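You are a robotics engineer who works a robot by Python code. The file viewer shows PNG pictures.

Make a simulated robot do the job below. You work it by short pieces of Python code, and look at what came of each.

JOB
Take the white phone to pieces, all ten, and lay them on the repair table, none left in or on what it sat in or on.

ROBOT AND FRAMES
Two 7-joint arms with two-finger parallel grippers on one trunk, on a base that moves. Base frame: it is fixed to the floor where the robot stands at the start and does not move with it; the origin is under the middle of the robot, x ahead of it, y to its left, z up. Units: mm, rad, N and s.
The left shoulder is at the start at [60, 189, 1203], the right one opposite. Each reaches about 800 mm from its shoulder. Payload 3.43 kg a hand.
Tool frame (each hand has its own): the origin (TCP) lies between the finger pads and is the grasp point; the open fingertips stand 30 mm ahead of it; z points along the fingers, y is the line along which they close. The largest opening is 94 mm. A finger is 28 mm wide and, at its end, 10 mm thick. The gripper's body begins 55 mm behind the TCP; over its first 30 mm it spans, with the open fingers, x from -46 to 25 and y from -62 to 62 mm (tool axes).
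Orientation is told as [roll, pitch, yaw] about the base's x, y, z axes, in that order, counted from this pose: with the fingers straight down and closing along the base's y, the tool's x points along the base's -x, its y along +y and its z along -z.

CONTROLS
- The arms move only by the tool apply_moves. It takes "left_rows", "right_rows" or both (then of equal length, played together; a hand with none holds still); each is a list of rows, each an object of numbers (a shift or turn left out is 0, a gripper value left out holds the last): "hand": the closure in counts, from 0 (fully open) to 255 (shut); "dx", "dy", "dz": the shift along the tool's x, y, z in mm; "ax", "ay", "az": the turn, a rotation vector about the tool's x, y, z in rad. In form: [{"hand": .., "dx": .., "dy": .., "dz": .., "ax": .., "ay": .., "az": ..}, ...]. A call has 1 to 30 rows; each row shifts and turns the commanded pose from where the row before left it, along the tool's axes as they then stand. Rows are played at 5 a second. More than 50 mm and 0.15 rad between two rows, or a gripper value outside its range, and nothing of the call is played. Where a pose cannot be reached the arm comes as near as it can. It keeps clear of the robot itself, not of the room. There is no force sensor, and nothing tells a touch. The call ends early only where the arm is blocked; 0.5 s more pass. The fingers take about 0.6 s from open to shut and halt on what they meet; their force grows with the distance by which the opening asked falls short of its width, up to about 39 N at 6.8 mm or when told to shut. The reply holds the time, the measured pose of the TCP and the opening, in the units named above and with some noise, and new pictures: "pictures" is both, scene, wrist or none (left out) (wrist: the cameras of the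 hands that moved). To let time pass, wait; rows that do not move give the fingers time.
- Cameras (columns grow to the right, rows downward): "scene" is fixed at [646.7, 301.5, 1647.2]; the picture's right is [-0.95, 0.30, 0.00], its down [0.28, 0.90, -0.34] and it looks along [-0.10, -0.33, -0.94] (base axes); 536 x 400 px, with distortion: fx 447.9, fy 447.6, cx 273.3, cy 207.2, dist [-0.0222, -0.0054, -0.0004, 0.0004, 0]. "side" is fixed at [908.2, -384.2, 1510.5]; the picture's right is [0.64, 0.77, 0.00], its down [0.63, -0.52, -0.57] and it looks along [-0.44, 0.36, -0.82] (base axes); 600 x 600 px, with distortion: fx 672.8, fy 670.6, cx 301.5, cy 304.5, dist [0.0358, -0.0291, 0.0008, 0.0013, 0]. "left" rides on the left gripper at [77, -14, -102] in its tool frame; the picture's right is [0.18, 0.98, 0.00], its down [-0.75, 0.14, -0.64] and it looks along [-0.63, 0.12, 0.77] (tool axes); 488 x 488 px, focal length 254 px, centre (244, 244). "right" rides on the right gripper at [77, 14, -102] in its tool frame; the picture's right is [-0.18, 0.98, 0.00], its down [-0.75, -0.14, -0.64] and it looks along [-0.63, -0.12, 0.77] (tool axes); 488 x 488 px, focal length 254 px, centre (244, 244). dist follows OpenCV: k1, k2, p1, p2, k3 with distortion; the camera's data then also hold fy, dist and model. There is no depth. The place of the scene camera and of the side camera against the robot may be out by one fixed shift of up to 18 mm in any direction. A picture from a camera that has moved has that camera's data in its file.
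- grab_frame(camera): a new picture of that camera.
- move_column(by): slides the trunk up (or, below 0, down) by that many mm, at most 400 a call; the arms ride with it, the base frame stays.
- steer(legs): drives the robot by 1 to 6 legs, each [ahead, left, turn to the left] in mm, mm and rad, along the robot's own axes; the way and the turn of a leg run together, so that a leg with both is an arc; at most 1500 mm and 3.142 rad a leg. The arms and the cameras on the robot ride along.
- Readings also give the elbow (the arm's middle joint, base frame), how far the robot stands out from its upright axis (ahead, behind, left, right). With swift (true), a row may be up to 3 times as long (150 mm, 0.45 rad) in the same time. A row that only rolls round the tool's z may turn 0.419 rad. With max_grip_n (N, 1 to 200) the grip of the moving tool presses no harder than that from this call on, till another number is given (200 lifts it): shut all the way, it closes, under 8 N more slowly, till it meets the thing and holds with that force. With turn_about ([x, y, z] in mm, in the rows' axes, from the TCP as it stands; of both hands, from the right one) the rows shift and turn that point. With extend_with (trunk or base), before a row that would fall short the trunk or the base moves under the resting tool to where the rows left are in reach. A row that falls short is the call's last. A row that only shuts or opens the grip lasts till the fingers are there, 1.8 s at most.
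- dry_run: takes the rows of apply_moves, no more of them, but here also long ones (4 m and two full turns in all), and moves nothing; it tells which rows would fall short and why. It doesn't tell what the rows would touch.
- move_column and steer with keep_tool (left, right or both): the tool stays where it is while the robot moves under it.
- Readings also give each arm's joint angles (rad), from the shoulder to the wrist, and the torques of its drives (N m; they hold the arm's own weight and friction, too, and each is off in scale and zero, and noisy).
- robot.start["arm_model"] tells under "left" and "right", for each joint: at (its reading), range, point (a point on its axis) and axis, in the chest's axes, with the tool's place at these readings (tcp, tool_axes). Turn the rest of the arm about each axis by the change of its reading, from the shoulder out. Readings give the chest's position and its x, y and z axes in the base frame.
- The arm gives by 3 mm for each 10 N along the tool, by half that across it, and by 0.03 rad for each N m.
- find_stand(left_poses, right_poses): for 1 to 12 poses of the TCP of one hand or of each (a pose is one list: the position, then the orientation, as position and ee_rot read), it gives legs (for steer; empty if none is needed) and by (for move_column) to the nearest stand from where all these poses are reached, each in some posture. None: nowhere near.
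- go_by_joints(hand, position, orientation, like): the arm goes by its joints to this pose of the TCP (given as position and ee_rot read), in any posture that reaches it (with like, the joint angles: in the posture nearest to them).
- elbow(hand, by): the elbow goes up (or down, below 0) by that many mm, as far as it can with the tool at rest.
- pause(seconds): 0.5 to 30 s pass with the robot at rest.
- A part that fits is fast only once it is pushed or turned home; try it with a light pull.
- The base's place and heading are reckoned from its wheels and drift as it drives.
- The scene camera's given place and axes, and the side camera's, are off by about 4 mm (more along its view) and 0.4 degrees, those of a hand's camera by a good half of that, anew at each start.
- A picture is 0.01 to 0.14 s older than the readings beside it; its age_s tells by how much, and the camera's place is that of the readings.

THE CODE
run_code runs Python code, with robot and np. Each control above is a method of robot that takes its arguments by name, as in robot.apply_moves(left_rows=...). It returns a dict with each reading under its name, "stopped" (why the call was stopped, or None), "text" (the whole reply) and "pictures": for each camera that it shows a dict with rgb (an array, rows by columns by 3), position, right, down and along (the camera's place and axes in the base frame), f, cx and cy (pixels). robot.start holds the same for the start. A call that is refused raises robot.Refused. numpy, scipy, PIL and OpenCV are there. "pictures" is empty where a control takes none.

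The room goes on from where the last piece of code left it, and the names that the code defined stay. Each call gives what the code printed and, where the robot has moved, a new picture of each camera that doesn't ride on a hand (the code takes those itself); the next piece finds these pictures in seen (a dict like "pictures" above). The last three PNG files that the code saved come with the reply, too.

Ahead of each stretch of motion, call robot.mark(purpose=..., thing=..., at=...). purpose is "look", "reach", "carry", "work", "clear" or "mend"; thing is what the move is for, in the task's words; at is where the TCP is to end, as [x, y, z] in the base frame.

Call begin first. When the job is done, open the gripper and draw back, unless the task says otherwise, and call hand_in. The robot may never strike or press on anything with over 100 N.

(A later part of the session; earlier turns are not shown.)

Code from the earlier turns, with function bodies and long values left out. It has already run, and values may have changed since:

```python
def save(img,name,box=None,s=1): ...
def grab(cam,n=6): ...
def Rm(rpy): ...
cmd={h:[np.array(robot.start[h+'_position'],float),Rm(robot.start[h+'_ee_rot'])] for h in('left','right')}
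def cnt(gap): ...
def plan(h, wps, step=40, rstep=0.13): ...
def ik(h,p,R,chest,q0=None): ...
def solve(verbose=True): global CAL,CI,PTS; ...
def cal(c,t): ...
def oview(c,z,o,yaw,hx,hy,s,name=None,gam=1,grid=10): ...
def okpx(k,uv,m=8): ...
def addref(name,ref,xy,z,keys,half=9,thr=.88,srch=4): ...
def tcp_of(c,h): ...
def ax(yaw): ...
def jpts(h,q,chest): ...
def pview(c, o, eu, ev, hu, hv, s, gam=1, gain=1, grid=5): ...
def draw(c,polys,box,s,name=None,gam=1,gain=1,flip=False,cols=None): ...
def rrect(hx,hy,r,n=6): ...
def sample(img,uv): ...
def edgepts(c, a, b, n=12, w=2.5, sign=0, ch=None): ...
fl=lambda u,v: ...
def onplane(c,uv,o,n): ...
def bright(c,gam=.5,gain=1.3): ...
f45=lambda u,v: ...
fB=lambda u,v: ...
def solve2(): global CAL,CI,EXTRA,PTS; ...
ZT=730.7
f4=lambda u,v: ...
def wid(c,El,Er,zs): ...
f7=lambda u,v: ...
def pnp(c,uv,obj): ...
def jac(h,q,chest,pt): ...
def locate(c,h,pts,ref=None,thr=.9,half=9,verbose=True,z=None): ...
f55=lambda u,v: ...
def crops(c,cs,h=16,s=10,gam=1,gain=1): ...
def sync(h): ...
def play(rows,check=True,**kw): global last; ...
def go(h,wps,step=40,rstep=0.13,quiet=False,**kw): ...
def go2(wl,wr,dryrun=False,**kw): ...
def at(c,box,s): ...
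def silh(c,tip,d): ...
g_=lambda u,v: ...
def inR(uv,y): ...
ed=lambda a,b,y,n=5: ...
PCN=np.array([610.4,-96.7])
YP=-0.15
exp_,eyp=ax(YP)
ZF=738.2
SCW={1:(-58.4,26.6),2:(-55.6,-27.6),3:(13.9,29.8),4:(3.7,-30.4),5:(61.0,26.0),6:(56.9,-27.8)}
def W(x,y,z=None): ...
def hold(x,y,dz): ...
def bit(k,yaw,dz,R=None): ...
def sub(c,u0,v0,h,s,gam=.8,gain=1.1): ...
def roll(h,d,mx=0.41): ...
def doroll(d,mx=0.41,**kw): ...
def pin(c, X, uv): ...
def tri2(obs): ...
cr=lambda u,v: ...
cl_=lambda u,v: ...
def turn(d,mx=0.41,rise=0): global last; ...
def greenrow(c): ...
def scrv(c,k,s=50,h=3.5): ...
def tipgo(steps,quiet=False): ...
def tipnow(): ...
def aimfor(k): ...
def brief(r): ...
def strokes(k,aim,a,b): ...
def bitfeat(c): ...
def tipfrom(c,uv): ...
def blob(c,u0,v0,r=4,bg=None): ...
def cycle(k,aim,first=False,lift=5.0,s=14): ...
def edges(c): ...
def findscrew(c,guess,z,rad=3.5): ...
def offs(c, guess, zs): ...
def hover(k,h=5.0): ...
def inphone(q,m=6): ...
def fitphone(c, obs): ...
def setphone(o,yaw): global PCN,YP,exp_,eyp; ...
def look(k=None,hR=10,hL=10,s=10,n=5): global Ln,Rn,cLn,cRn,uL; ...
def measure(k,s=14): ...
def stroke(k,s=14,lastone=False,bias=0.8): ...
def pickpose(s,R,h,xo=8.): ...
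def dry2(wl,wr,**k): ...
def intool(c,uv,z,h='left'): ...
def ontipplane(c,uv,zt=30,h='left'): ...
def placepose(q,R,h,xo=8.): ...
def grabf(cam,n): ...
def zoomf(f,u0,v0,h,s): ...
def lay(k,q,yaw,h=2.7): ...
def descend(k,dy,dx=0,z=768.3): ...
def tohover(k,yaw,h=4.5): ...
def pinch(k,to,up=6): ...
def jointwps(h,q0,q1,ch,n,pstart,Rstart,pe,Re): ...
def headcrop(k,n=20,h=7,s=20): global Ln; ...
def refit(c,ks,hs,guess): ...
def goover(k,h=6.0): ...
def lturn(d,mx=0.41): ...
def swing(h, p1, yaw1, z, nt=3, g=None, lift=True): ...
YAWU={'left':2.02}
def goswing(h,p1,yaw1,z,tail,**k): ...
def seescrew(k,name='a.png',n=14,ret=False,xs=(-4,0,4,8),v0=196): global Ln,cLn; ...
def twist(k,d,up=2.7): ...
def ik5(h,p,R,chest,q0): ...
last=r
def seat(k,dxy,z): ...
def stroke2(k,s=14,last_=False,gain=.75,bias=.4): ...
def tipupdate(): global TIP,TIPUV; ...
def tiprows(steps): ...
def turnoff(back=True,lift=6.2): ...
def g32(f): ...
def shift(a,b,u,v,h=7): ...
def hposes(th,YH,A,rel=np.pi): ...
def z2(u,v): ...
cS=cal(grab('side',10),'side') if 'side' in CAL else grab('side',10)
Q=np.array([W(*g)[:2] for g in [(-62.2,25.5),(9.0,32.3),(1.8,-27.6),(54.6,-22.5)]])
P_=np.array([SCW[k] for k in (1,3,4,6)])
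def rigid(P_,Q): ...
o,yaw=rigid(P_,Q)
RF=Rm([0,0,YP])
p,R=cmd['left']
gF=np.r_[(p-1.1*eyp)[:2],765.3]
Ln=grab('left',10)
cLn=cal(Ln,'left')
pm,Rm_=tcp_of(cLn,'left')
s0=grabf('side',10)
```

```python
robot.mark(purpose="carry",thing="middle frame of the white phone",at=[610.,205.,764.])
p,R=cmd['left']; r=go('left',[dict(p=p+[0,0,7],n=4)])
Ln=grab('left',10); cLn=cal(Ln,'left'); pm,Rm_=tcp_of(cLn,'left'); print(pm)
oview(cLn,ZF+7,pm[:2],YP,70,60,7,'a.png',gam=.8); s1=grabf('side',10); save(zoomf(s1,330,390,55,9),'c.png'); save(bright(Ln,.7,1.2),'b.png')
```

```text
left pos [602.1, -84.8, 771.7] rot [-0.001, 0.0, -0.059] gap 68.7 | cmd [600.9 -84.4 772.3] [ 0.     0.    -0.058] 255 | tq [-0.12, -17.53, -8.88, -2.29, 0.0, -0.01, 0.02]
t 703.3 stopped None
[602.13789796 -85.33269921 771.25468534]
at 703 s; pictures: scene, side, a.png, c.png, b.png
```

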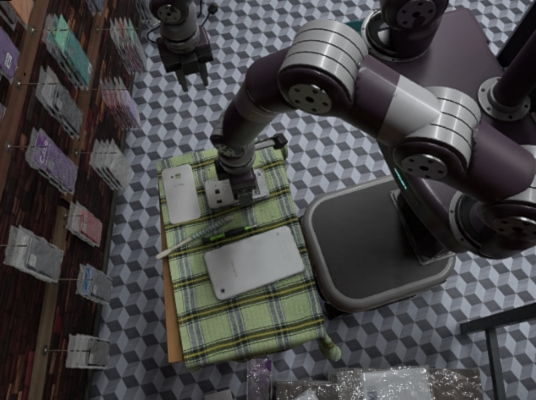

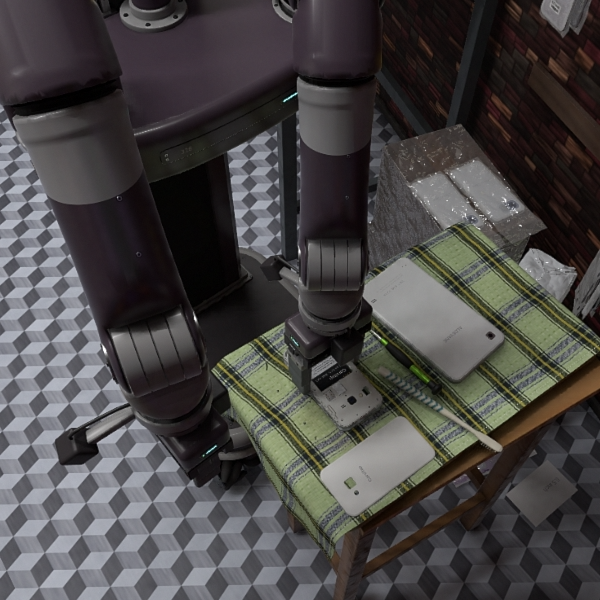

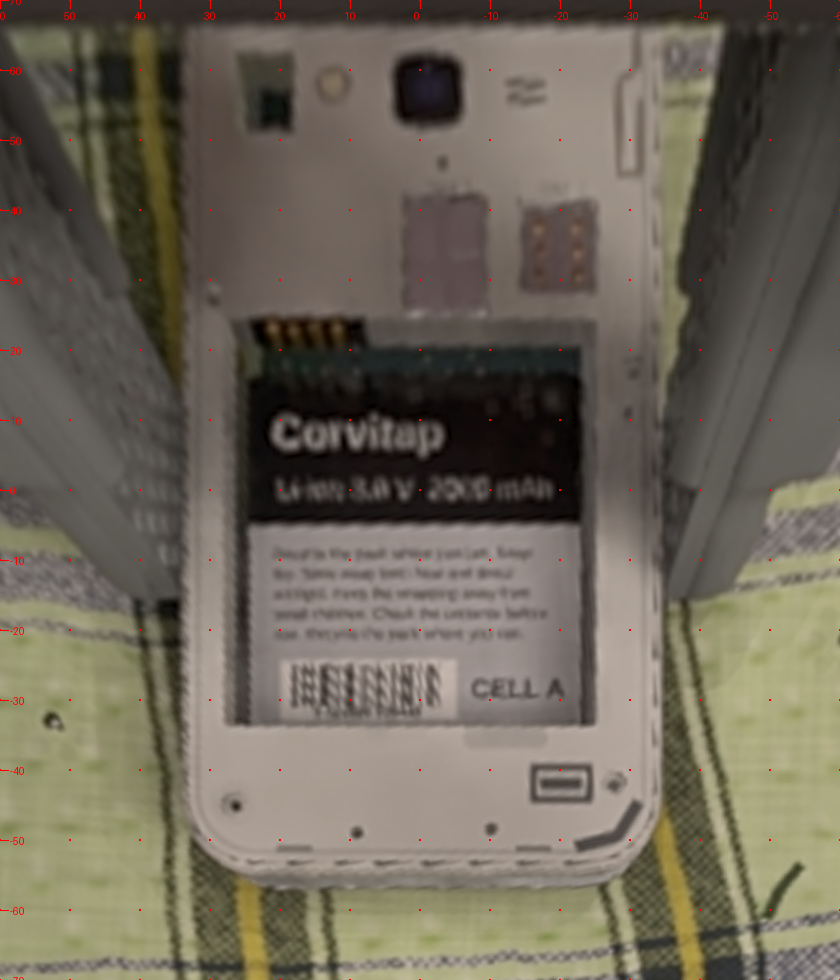

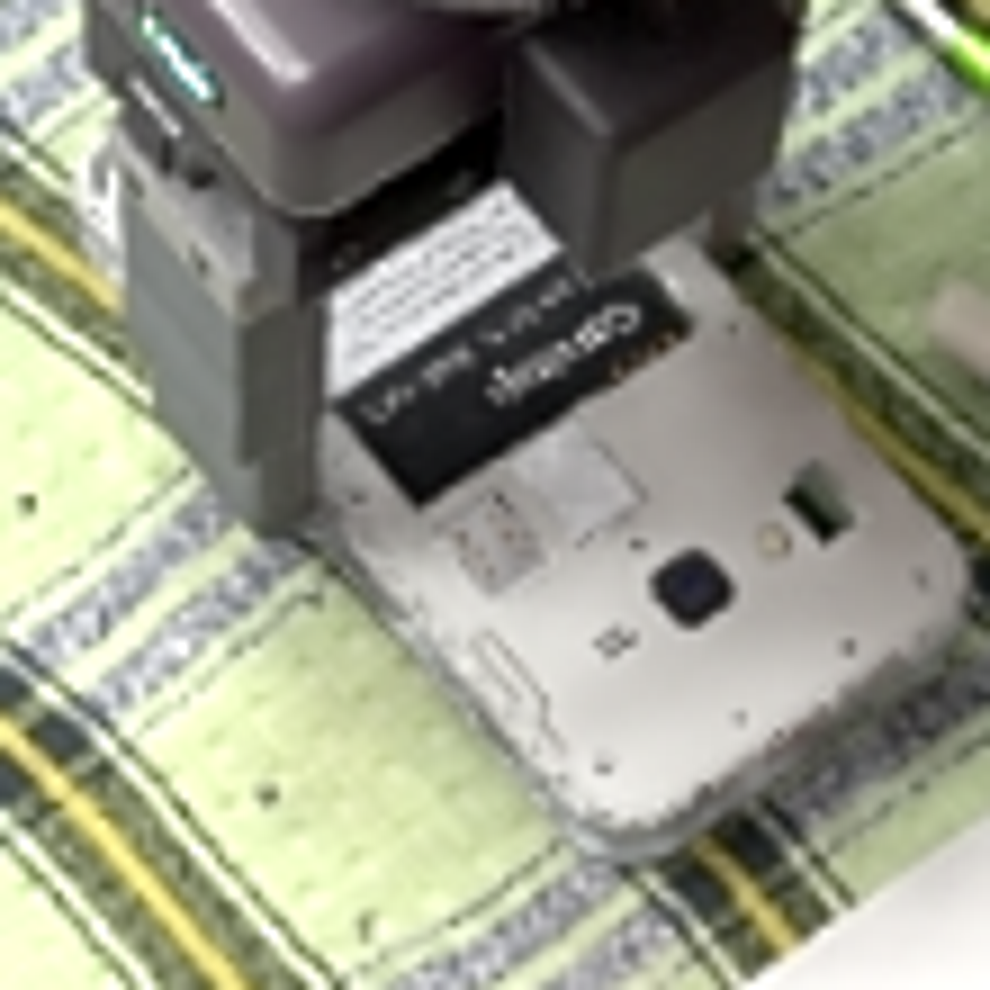

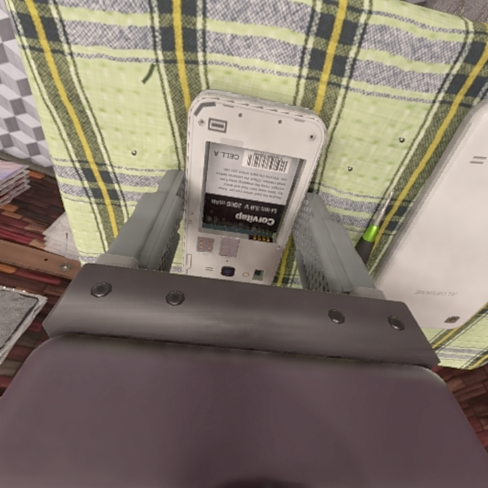

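```python
cS=cal(grab('side',8),'side'); cC=cal(grab('scene',8),'scene')
a=oview(cS,ZT,[655,20],0,170,260,2.2,None,gam=.8,grid=20); b=oview(cC,ZT,[655,20],0,170,260,2.2,None,gam=.7,grid=20)
save(a,'a.png'); save(b,'b.png')
```

```text
at 703 s; pictures: a.png, b.png
```

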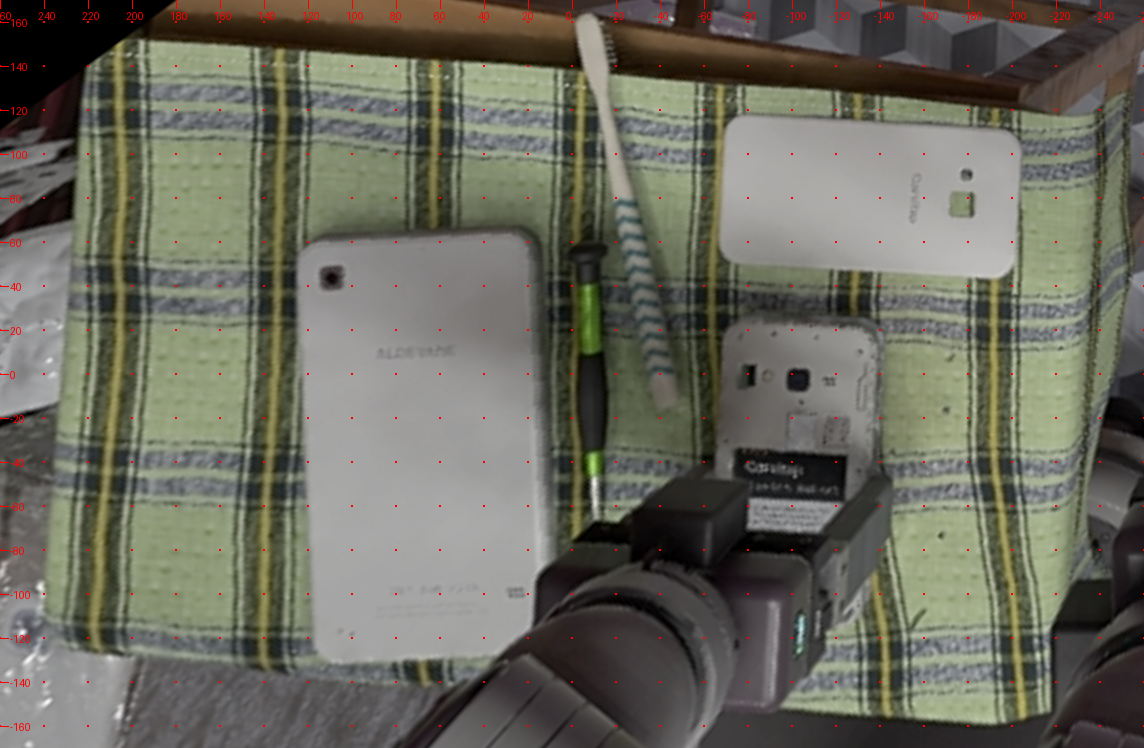

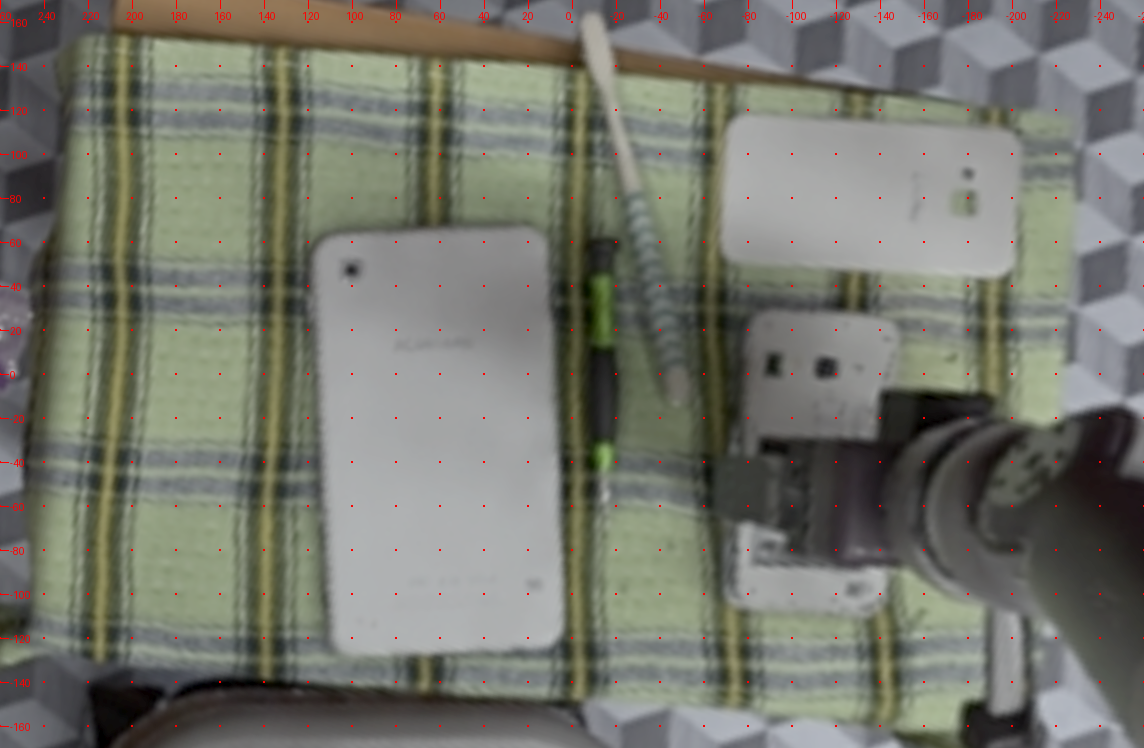

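```python
pF=np.array([614.,190.5,762.6]); RF2=Rm([0,0,-0.02]); p,R=cmd['left']
robot.mark(purpose="carry",thing="middle frame of the white phone",at=[float(v) for v in pF])
r=go('left',[dict(p=p+[0,0,14]),dict(p=p+[2,30,26]),dict(p=pF+[-2,-25,34],R=RF2,step=42),dict(p=pF+[0,0,18]),dict(p=pF+[0,0,5],n=1)]); YAWU['left']=-0.02
Ln=grab('left',10); cLn=cal(Ln,'left'); save(bright(Ln,.7,1.2),'b.png'); pm,Rm_=tcp_of(cLn,'left'); print(pm)
oview(cLn,ZT+3,pm[:2],-0.02,90,80,5,'a.png',gam=.8)
cS=cal(grab('side',10),'side'); oview(cS,ZT+5,PCN,YP,85,70,6,'c.png',gam=.8)
```

```text
left pos [615.6, 189.7, 766.2] rot [-0.002, -0.002, -0.028] gap 68.7 | cmd [614.  190.5 767.6] [ 0.    0.   -0.02] 255 | tq [0.25, -14.23, -7.47, -1.25, -0.11, -0.06, 0.04]
t 705.8 stopped None
[615.90186551 188.70467212 764.7856786 ]
at 706 s; pictures: scene, side, b.png, a.png, c.png
```

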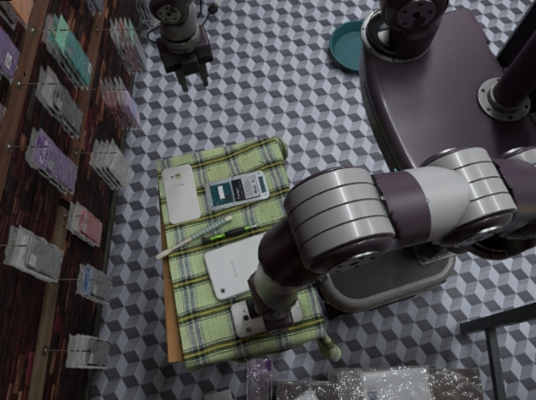

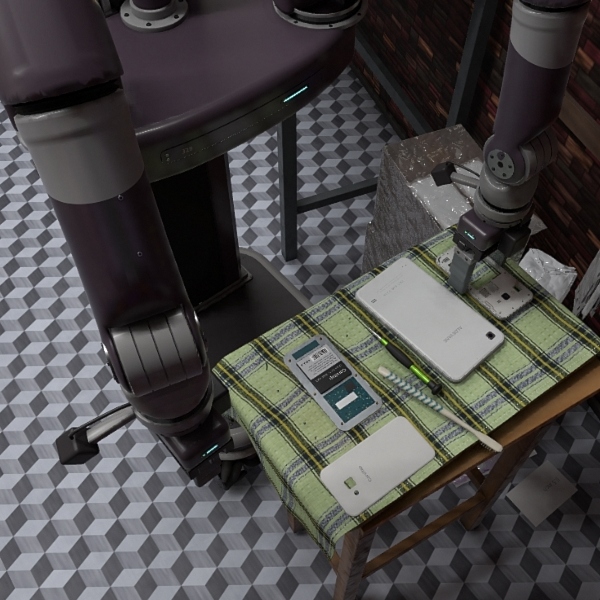

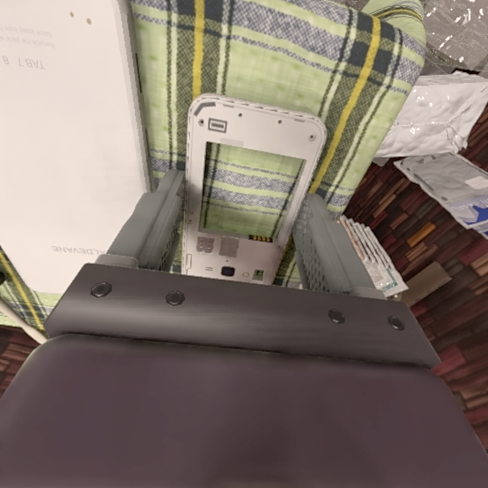

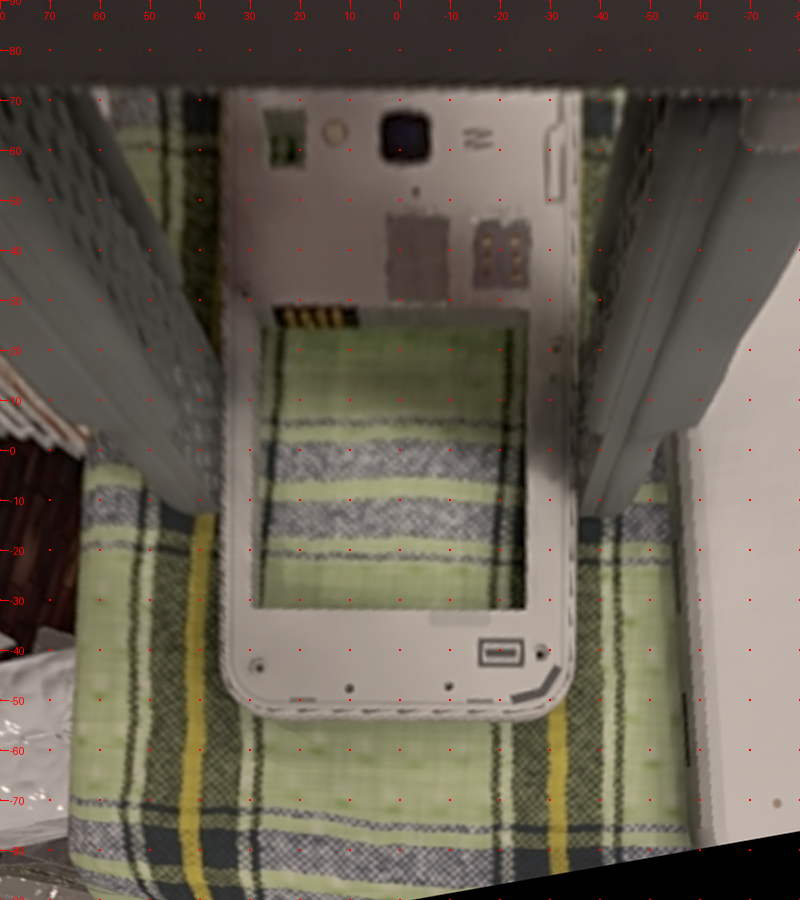

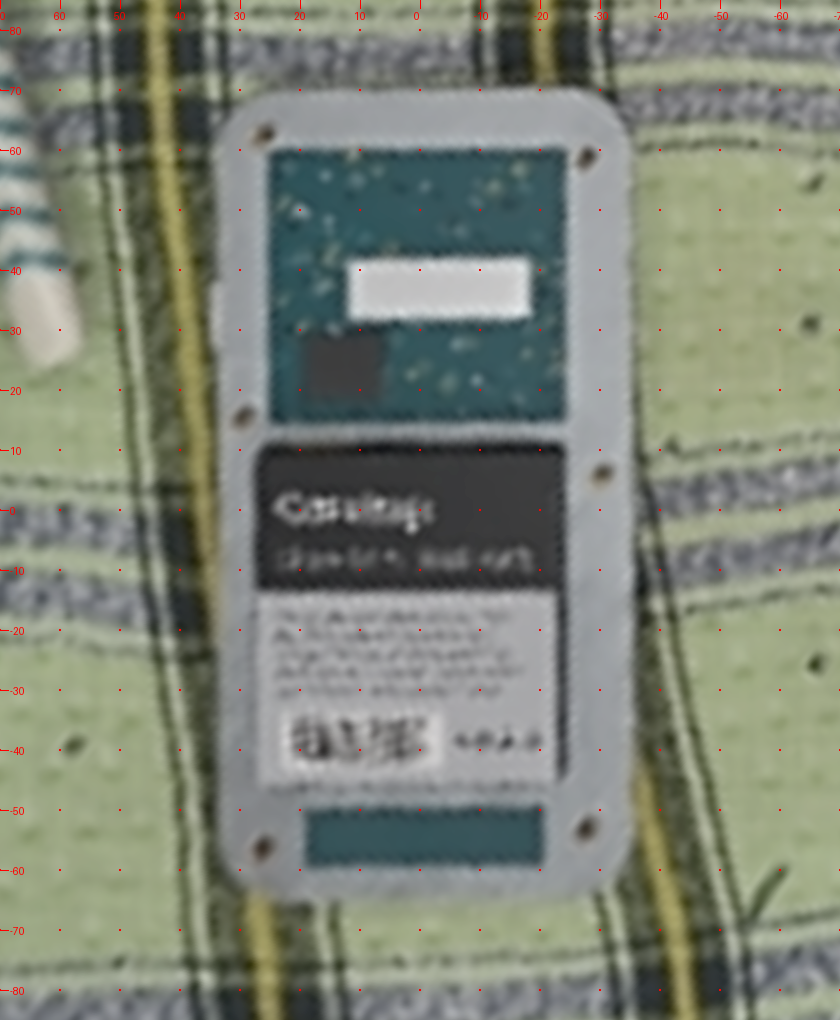

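```python
pF=np.array([614.,191.5,762.6])
r=go('left',[dict(p=pF,n=3)])
robot.mark(purpose="clear",thing="middle frame of the white phone",at=[614.,191.,795.])
r=go('left',[dict(g=cnt(77),n=3)])
Ln=grab('left',10); cLn=cal(Ln,'left'); pm,Rm_=tcp_of(cLn,'left'); print(pm)
oview(cLn,ZT+3,pm[:2],-0.02,90,80,5,'a.png',gam=.8)
cS=cal(grab('side',14),'side'); cC=cal(grab('scene',14),'scene')
save(np.hstack([oview(cS,ZF,PCN,YP,75,50,6,None,gam=.8),oview(cC,ZF,PCN,YP,75,50,6,None,gam=.7)]),'c.png')
save(zoomf(grabf('side',14),330,380,55,9),'b.png')
```

```text
left pos [616.3, 190.2, 760.6] rot [-0.001, -0.004, -0.028] gap 68.7 | cmd [614.  191.5 762.6] [ 0.    0.   -0.02] 255 | tq [-0.13, -14.6, -7.13, -0.52, -0.14, -0.02, 0.0]
t 706.9 stopped None
left pos [616.1, 190.0, 760.5] rot [-0.001, -0.002, -0.028] gap 77.2 | cmd [614.  191.5 762.6] [ 0.    0.   -0.02] 46 | tq [0.31, -13.95, -6.8, -0.64, 0.03, -0.02, -0.07]
t 707.8 stopped None
[616.02155363 189.80749792 760.6823743 ]
at 708 s; pictures: scene, side, a.png, c.png, b.png
```

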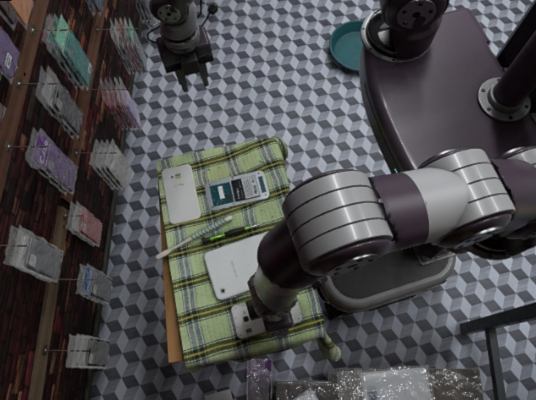

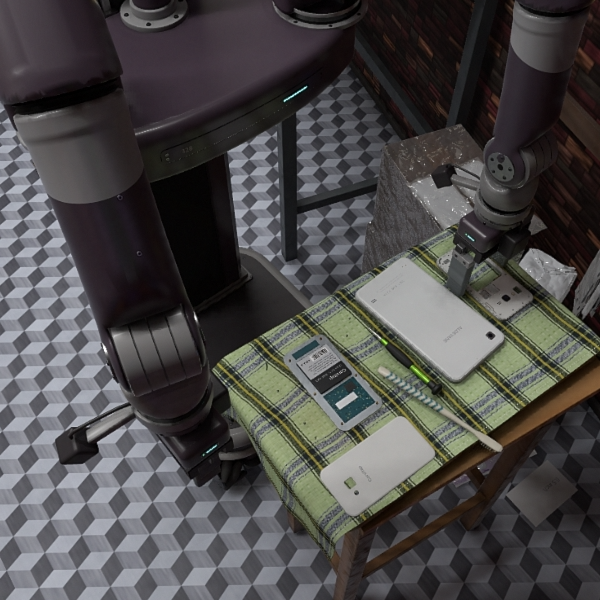

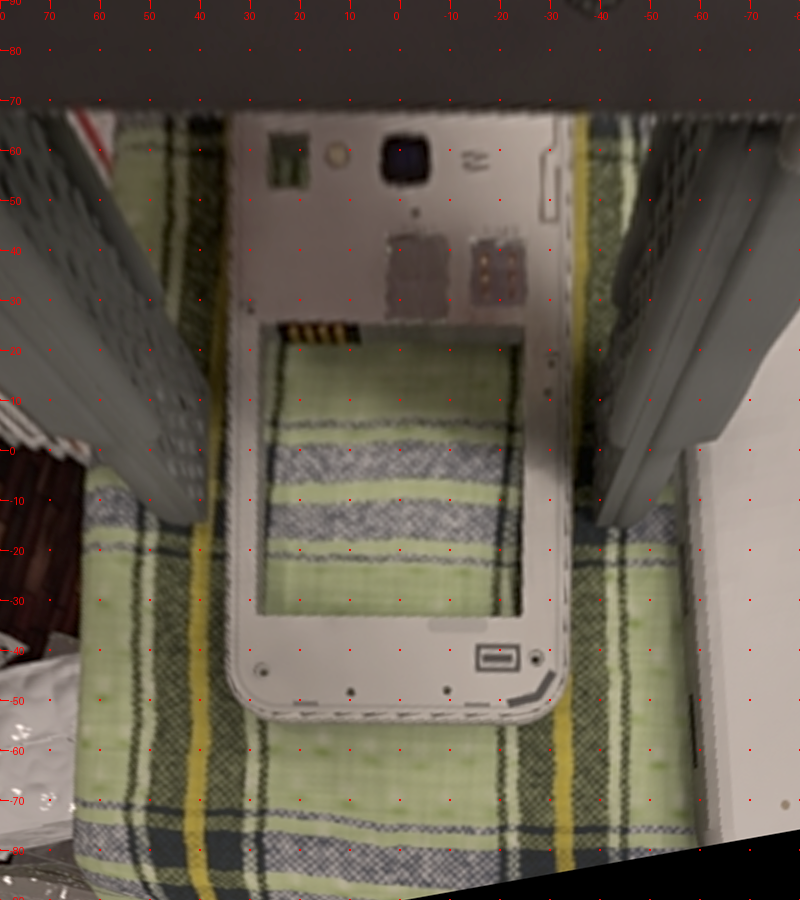

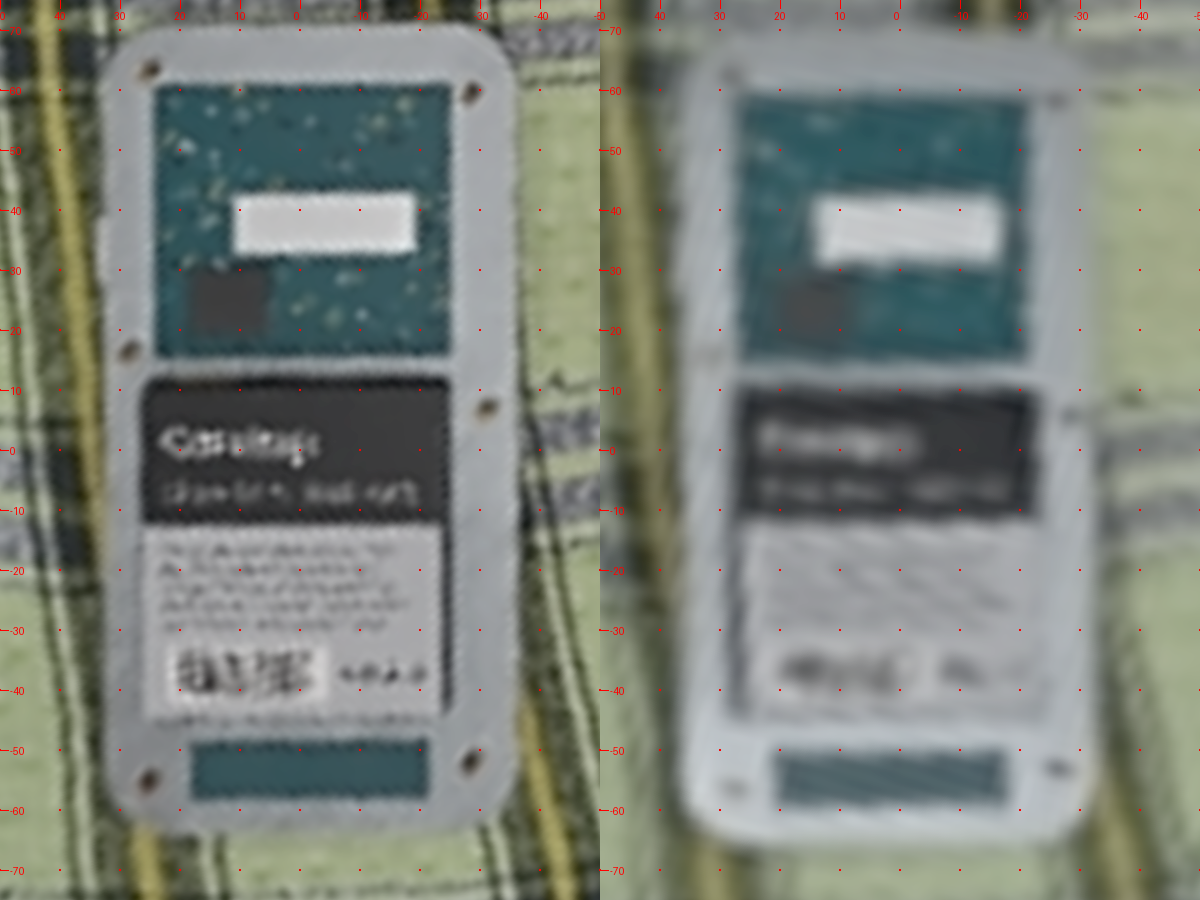

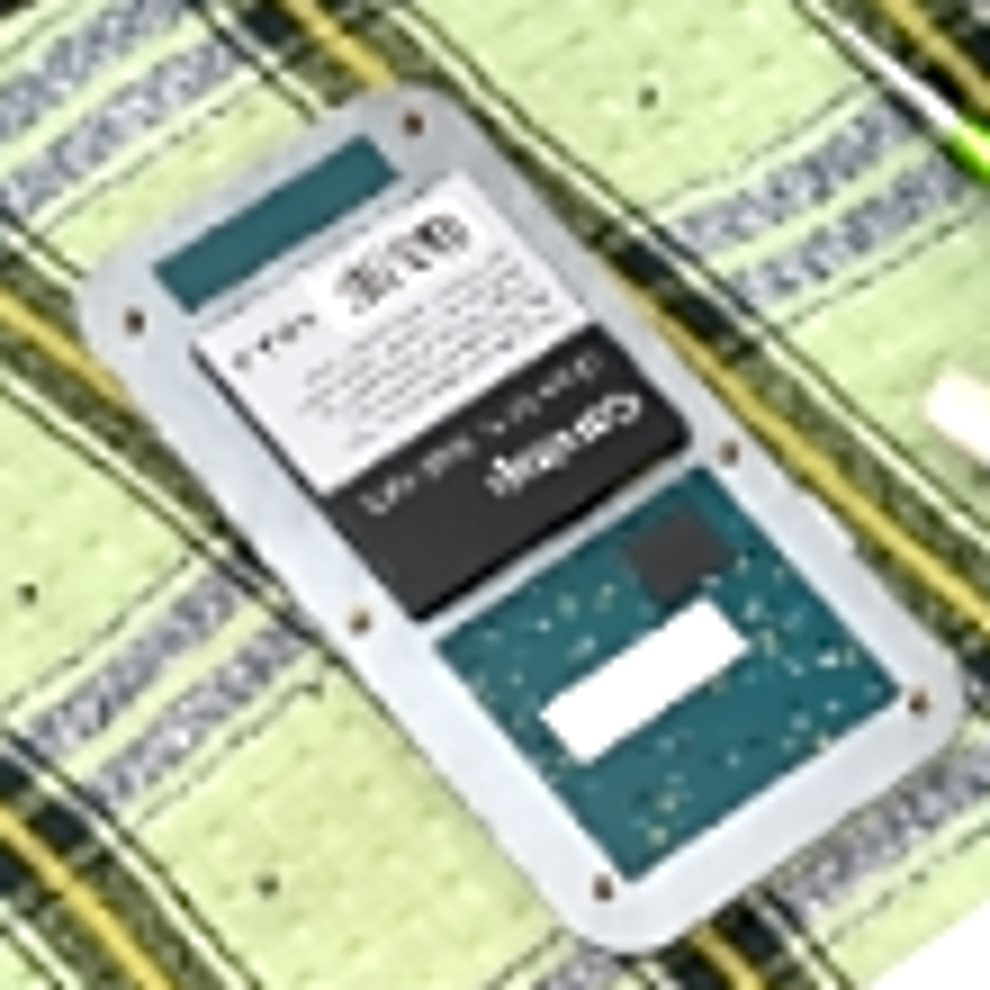

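```python
gB=np.r_[W(-17.5,1.0)[:2]+[-0.8,0.5],765.0]; RB=Rm([0,0,YP]); p,R=cmd['left']; print(gB)
robot.mark(purpose="reach",thing="battery of the white phone",at=[float(v) for v in gB])
r=go('left',[dict(p=p+[0,0,20],n=1),dict(p=p+[-2,-30,34]),dict(p=gB+[2,28,30],R=RB,g=cnt(62),step=44),dict(p=gB+[0,0,18]),dict(p=gB+[0,0,9],n=1)]); YAWU['left']=YP
Ln=grab('left',10); cLn=cal(Ln,'left'); save(bright(Ln,.7,1.2),'b.png'); pm,Rm_=tcp_of(cLn,'left'); print(pm)
oview(cLn,ZF,pm[:2],YP,60,55,8,'a.png',gam=.8)
```

```text
[594.98967844 -82.32933297 765.        ]
left pos [594.3, -83.0, 771.9] rot [0.001, -0.004, -0.062] gap 62.4 | cmd [595.  -82.3 774. ] [ 0.     0.    -0.058] 87 | tq [-0.14, -15.88, -8.66, -1.89, 0.05, -0.14, -0.07]
t 710.0 stopped None
[594.93773425 -82.52129629 772.5686567 ]
at 710 s; pictures: scene, side, b.png, a.png
```

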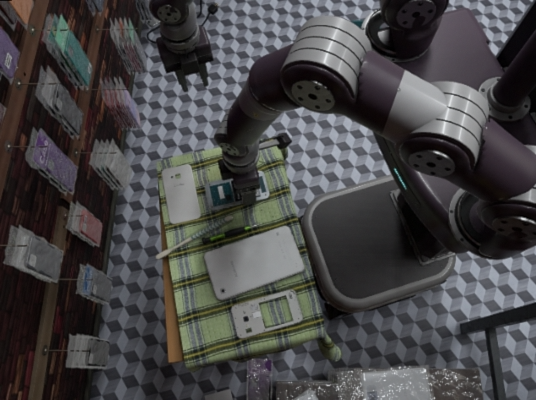

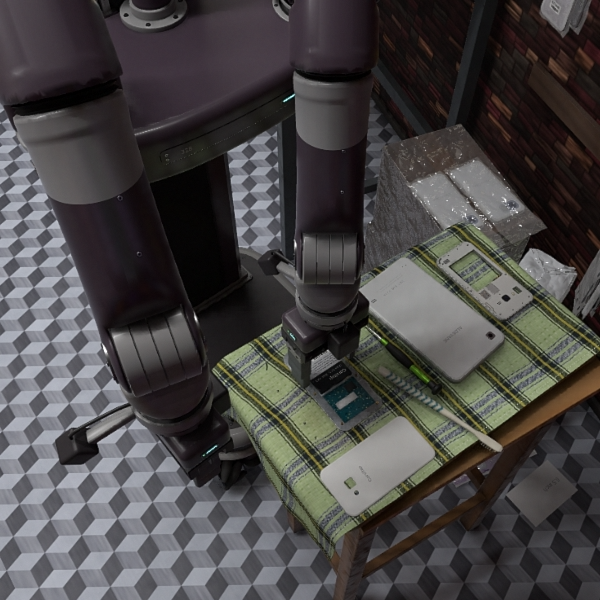

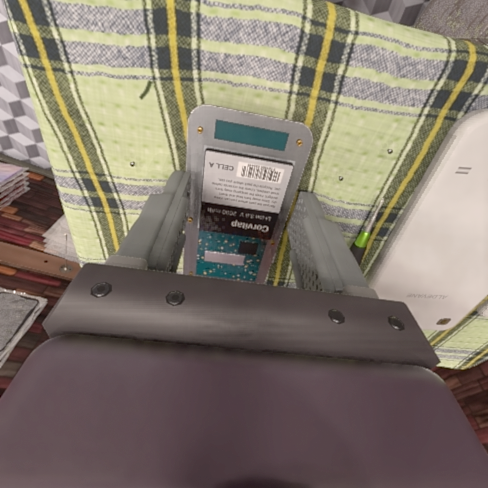

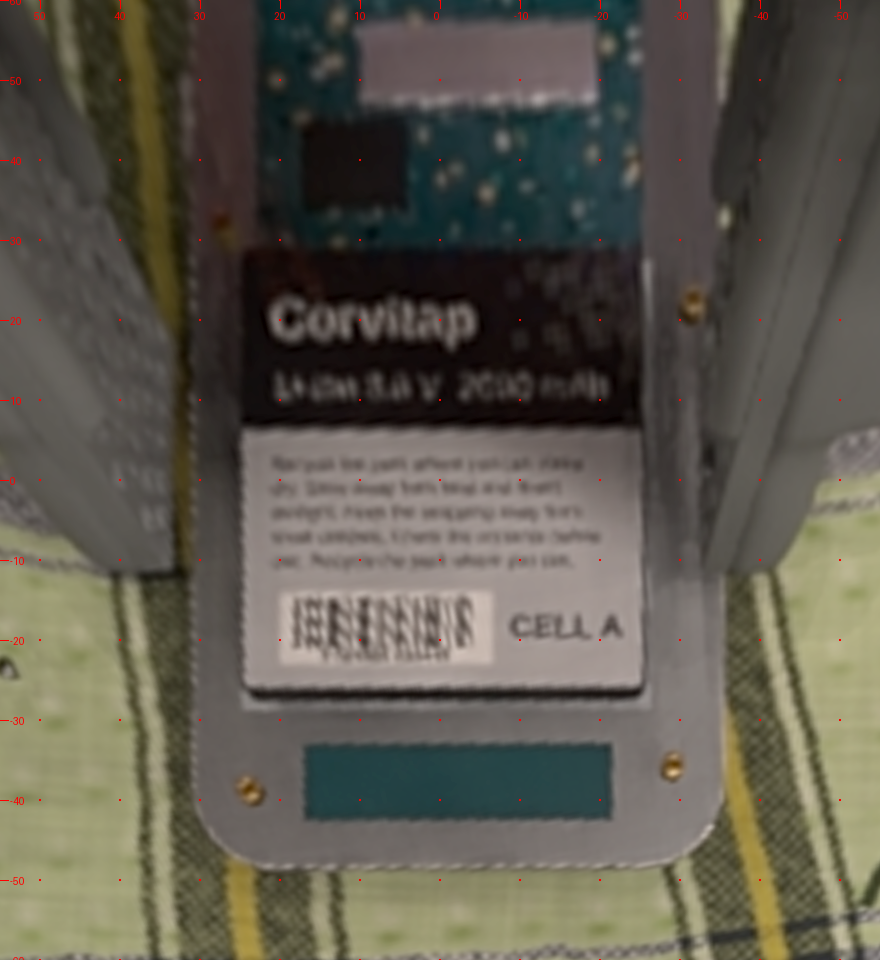

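```python
p,R=cmd['left']; gB=np.r_[p[:2]+[0.8,0],765.5]
r=go('left',[dict(p=gB+[0,0,3],g=cnt(58)),dict(p=gB,n=2)])
r=go('left',[dict(g=255,n=3)],max_grip_n=12); s0=grabf('side',10); assert 44<r['left_finger_gap']<53
robot.mark(purpose="carry",thing="battery of the white phone",at=[750.,182.,763.])
r=go('left',[dict(p=gB+[0,0,7],n=3)]); s1=grabf('side',10)
for nm,(u,v) in dict(board=(346,400),s6=(342,424),s5=(377,403),cloth=(280,395)).items(): print(nm,shift(s0,s1,u,v,5).round(2))
Ln=grab('left',10); cLn=cal(Ln,'left'); pm,Rm_=tcp_of(cLn,'left'); print(pm)
oview(cLn,ZF+7,pm[:2],YP,60,55,8,'a.png',gam=.8); save(zoomf(s1,330,385,55,9),'c.png')
```

```text
left pos [595.4, -84.4, 765.6] rot [0.001, -0.002, -0.062] gap 59.3 | cmd [595.8 -82.3 765.5] [ 0.     0.    -0.058] 98 | tq [-0.02, -16.49, -8.72, -2.38, -0.09, -0.13, 0.0]
t 710.8 stopped None
left pos [595.5, -83.6, 764.9] rot [-0.001, -0.004, -0.062] gap 50.2 | cmd [595.8 -82.3 765.5] [ 0.     0.    -0.058] 255 | tq [-0.1, -16.88, -9.02, -2.13, -0.06, -0.11, -0.02]
t 712.3 stopped None
left pos [597.0, -83.6, 772.2] rot [-0.001, -0.002, -0.062] gap 50.2 | cmd [595.8 -82.3 772.5] [ 0.     0.    -0.058] 255 | tq [0.06, -17.42, -9.22, -2.47, -0.02, -0.03, -0.01]
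t 713.3 stopped None
board [ 0.32 -2.05]
s6 [ 0.43 -2.27]
s5 [-0.08 -3.31]
cloth [-0.   -0.04]
[596.39971309 -85.01505122 771.12164039]
at 713 s; pictures: scene, side, a.png, c.png
```

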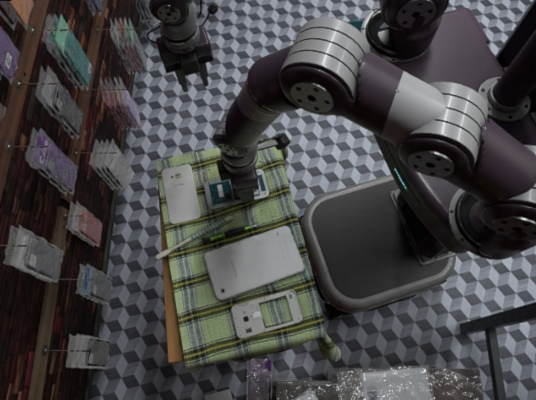

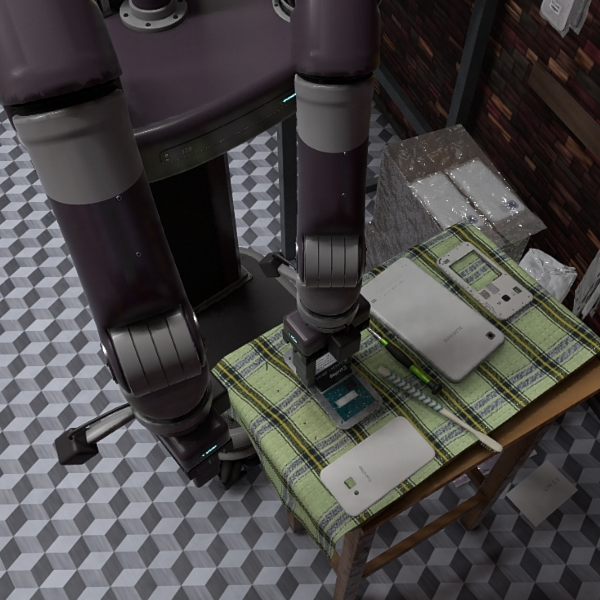

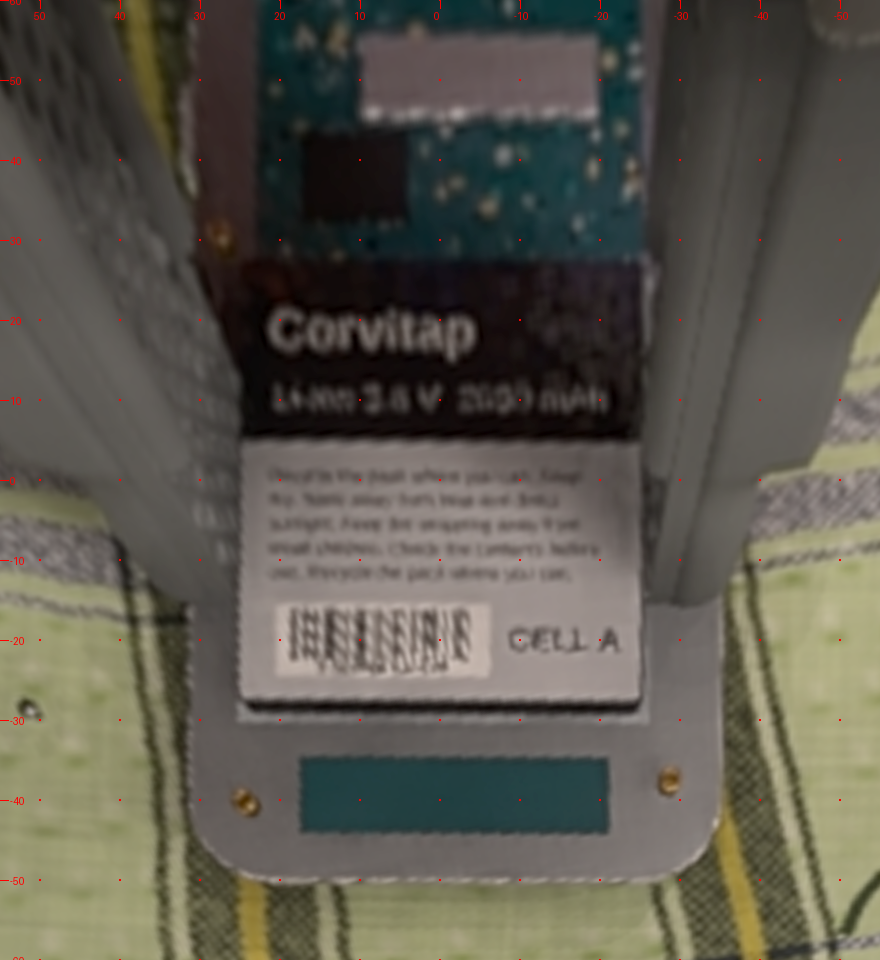

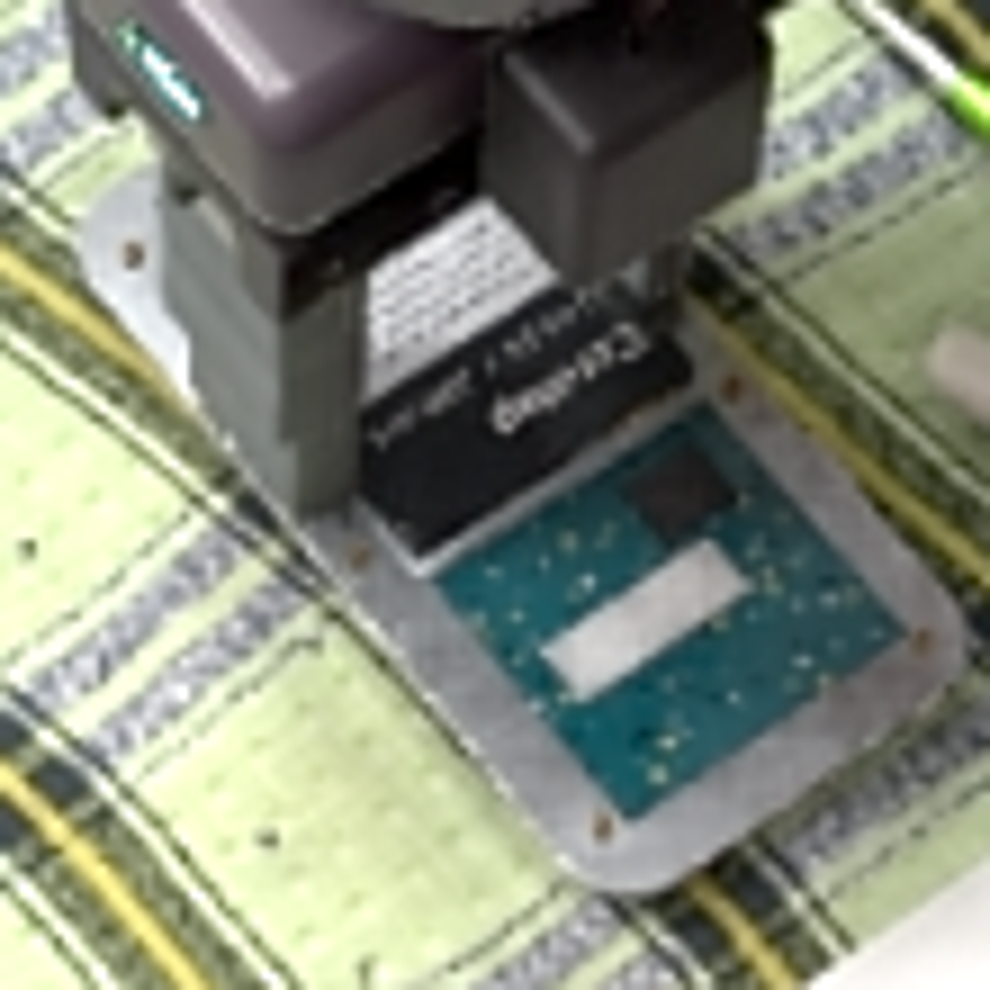

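```python
setphone([614.7,-86.9],-0.06)
def rhold(x,y,dz,th=0.7,yaw=None):
    R=Rm([0,-th,(np.pi/2+YP if yaw is None else yaw)]); return W(x,y,ZT+3+dz)-R@[14,0,30],R
pH,RH_=rhold(23.5,-28.5,9); print(pH,rhold(23.5,-28.5,-3)[0])
pl=cmd['left'][0]
wl=[dict(p=np.r_[pl[:2],765.4],n=3)]
wr=[dict(p=pH+[0,-45,30],R=RH_,g=255,step=40),dict(p=pH,n=3)]
go2(wl,wr+[dict(p=rhold(23.5,-28.5,-3)[0],n=2)],dryrun=True)
print(np.round(ik('right',pH,RH_,np.array(last['chest position']),last['right_joint angles'])[0],2))
# clearance between the two hands (boxes in tool axes)
def boxes(g):
    h=g/2
    return [((-14,14),(h,h+10),(5,30)),((-14,14),(-h-10,-h),(5,30)),((-15,15),(h-1,h+15),(-55,5)),((-15,15),(-h-15,-h+1),(-55,5)),((-25,25),(-50,50),(-110,-55)),((-46,-25),(-18,18),(-95,-55)),((-42,42),(-42,42),(-220,-110)),((55,100),(-36,36),(-135,-95))]
def cloud(p,R,g,n=7):
    out=[]
    for b in boxes(g):
        G=np.stack(np.meshgrid(*[np.linspace(a,c,max(2,int((c-a)/3))) for a,c in b]),-1).reshape(-1,3); out.append(G)
    return p+np.vstack(out)@R.T
from scipy.spatial import cKDTree
A_=cloud(np.r_[pl[:2],765.],cmd['left'][1],50)
for dz in (9,-1):
    B_=cloud(*rhold(23.5,-28.5,dz),0); d,i=cKDTree(A_).query(B_); j=d.argmin(); print(dz,d.min().round(1),B_[j].round())
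```

```text
[ 635.93192432 -125.36110046  774.66431324] [ 635.93192432 -125.36110046  762.66431324]
11 every row is in reach
[ 0.18  0.69  0.9   1.23  1.12  0.79 -2.69]
9 0.7 [ 618. -125.  846.]
-1 0.5 [ 618. -125.  836.]
at 713 s; pictures: scene, side
```

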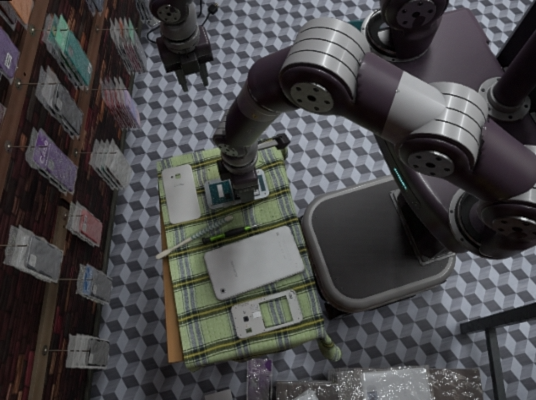

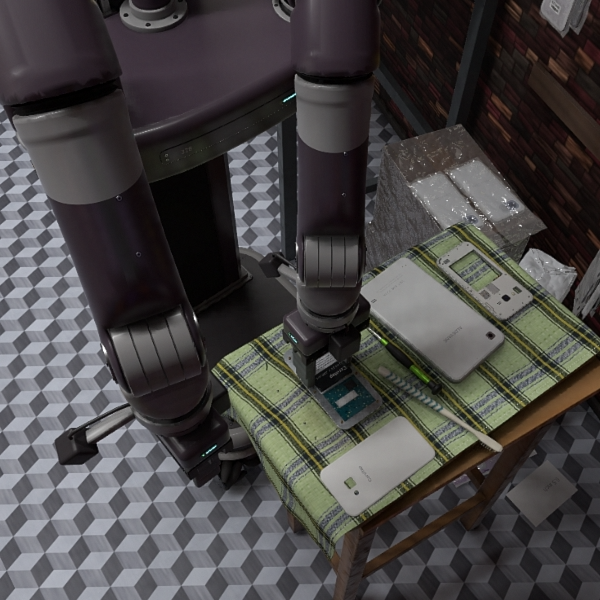

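```python
tA=cKDTree(np.vstack([cloud(np.r_[pl[:2],z],cmd['left'][1],50) for z in (765.,775.)]))
for th in (0.7,0.85,1.0):
  for yaw in (1.51,1.75,2.0):
    for x in (24,32,42):
        pH,RH_=rhold(x,-28.5,-1,th,yaw); B_=cloud(pH,RH_,0); d,i=tA.query(B_)
        rows=plan('right',[dict(p=pH+[0,-45,40],R=RH_,g=255),dict(p=pH+[0,0,10],n=3),dict(p=pH-[0,0,2],n=2)])[0]
        tx=robot.dry_run(right_rows=rows)['text'] if x==32 else ''
        print(th,yaw,x,d.min().round(1),B_[d.argmin()].round(),'minz body',B_[-60000:,2].min().round(),tx[:90])
```

```text
0.7 1.51 24 0.2 [ 618. -125.  836.] minz body 733.0 
0.7 1.51 32 6.9 [ 594. -139.  823.] minz body 733.0 every row is in reach
0.7 1.51 42 6.9 [ 603. -140.  823.] minz body 733.0 
0.7 1.75 24 2.9 [ 621. -129.  836.] minz body 733.0 
0.7 1.75 32 10.7 [ 629. -129.  836.] minz body 733.0 every row is in reach
0.7 1.75 42 16.0 [ 619. -150.  823.] minz body 733.0 
0.7 2.0 24 6.5 [ 624. -132.  836.] minz body 733.0 
0.7 2.0 32 14.4 [ 632. -133.  836.] minz body 733.0 right hand would fall short: row 7 (row 7: joint 6 at its end (1 is at the shoulder); shor
0.7 2.0 42 24.4 [ 642. -133.  836.] minz body 733.0 
0.85 1.51 24 6.3 [ 618. -140.  834.] minz body 733.0 
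0.85 1.51 32 10.2 [ 625. -140.  834.] minz body 733.0 every row is in reach
0.85 1.51 42 19.1 [ 635. -141.  834.] minz body 733.0 
0.85 1.75 24 11.7 [ 624. -144.  834.] minz body 733.0 
0.85 1.75 32 17.4 [ 632. -144.  834.] minz body 733.0 right hand would fall short: row 7 (row 7: joint 6 at its end (1 is at the shoulder); shor
0.85 1.75 42 26.2 [ 642. -145.  834.] minz body 733.0 
0.85 2.0 24 12.5 [ 620. -104.  754.] minz body 733.0 
0.85 2.0 32 19.9 [ 628. -105.  754.] minz body 733.0 right hand would fall short: row 6, 7, 8 (row 6: joint 6 at its end (1 is at the shoulder)
0.85 2.0 42 29.5 [ 638. -105.  754.] minz body 733.0 
1.0 1.51 24 13.1 [ 621. -124.  772.] minz body 728.0 
1.0 1.51 32 21.1 [ 629. -124.  772.] minz body 728.0 right hand would fall short: row 7, 8 (row 7: joint 6 at its end (1 is at the shoulder); s
1.0 1.51 42 27.7 [ 635. -156.  829.] minz body 728.0 
1.0 1.75 24 14.8 [ 623. -125.  771.] minz body 728.0 
1.0 1.75 32 22.8 [ 631. -125.  771.] minz body 728.0 right hand would fall short: row 6, 7, 8 (row 6: joint 6 at its end (1 is at the shoulder)
1.0 1.75 42 32.8 [ 641. -126.  771.] minz body 728.0 
1.0 2.0 24 12.7 [ 622. -107.  756.] minz body 728.0 
1.0 2.0 32 20.5 [ 630. -108.  756.] minz body 728.0 right hand would fall short: row 6, 7, 8, 9 (row 6: joint 6 at its end (1 is at the should
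1.0 2.0 42 30.4 [ 640. -108.  756.] minz body 728.0
at 713 s; pictures: scene, side
```

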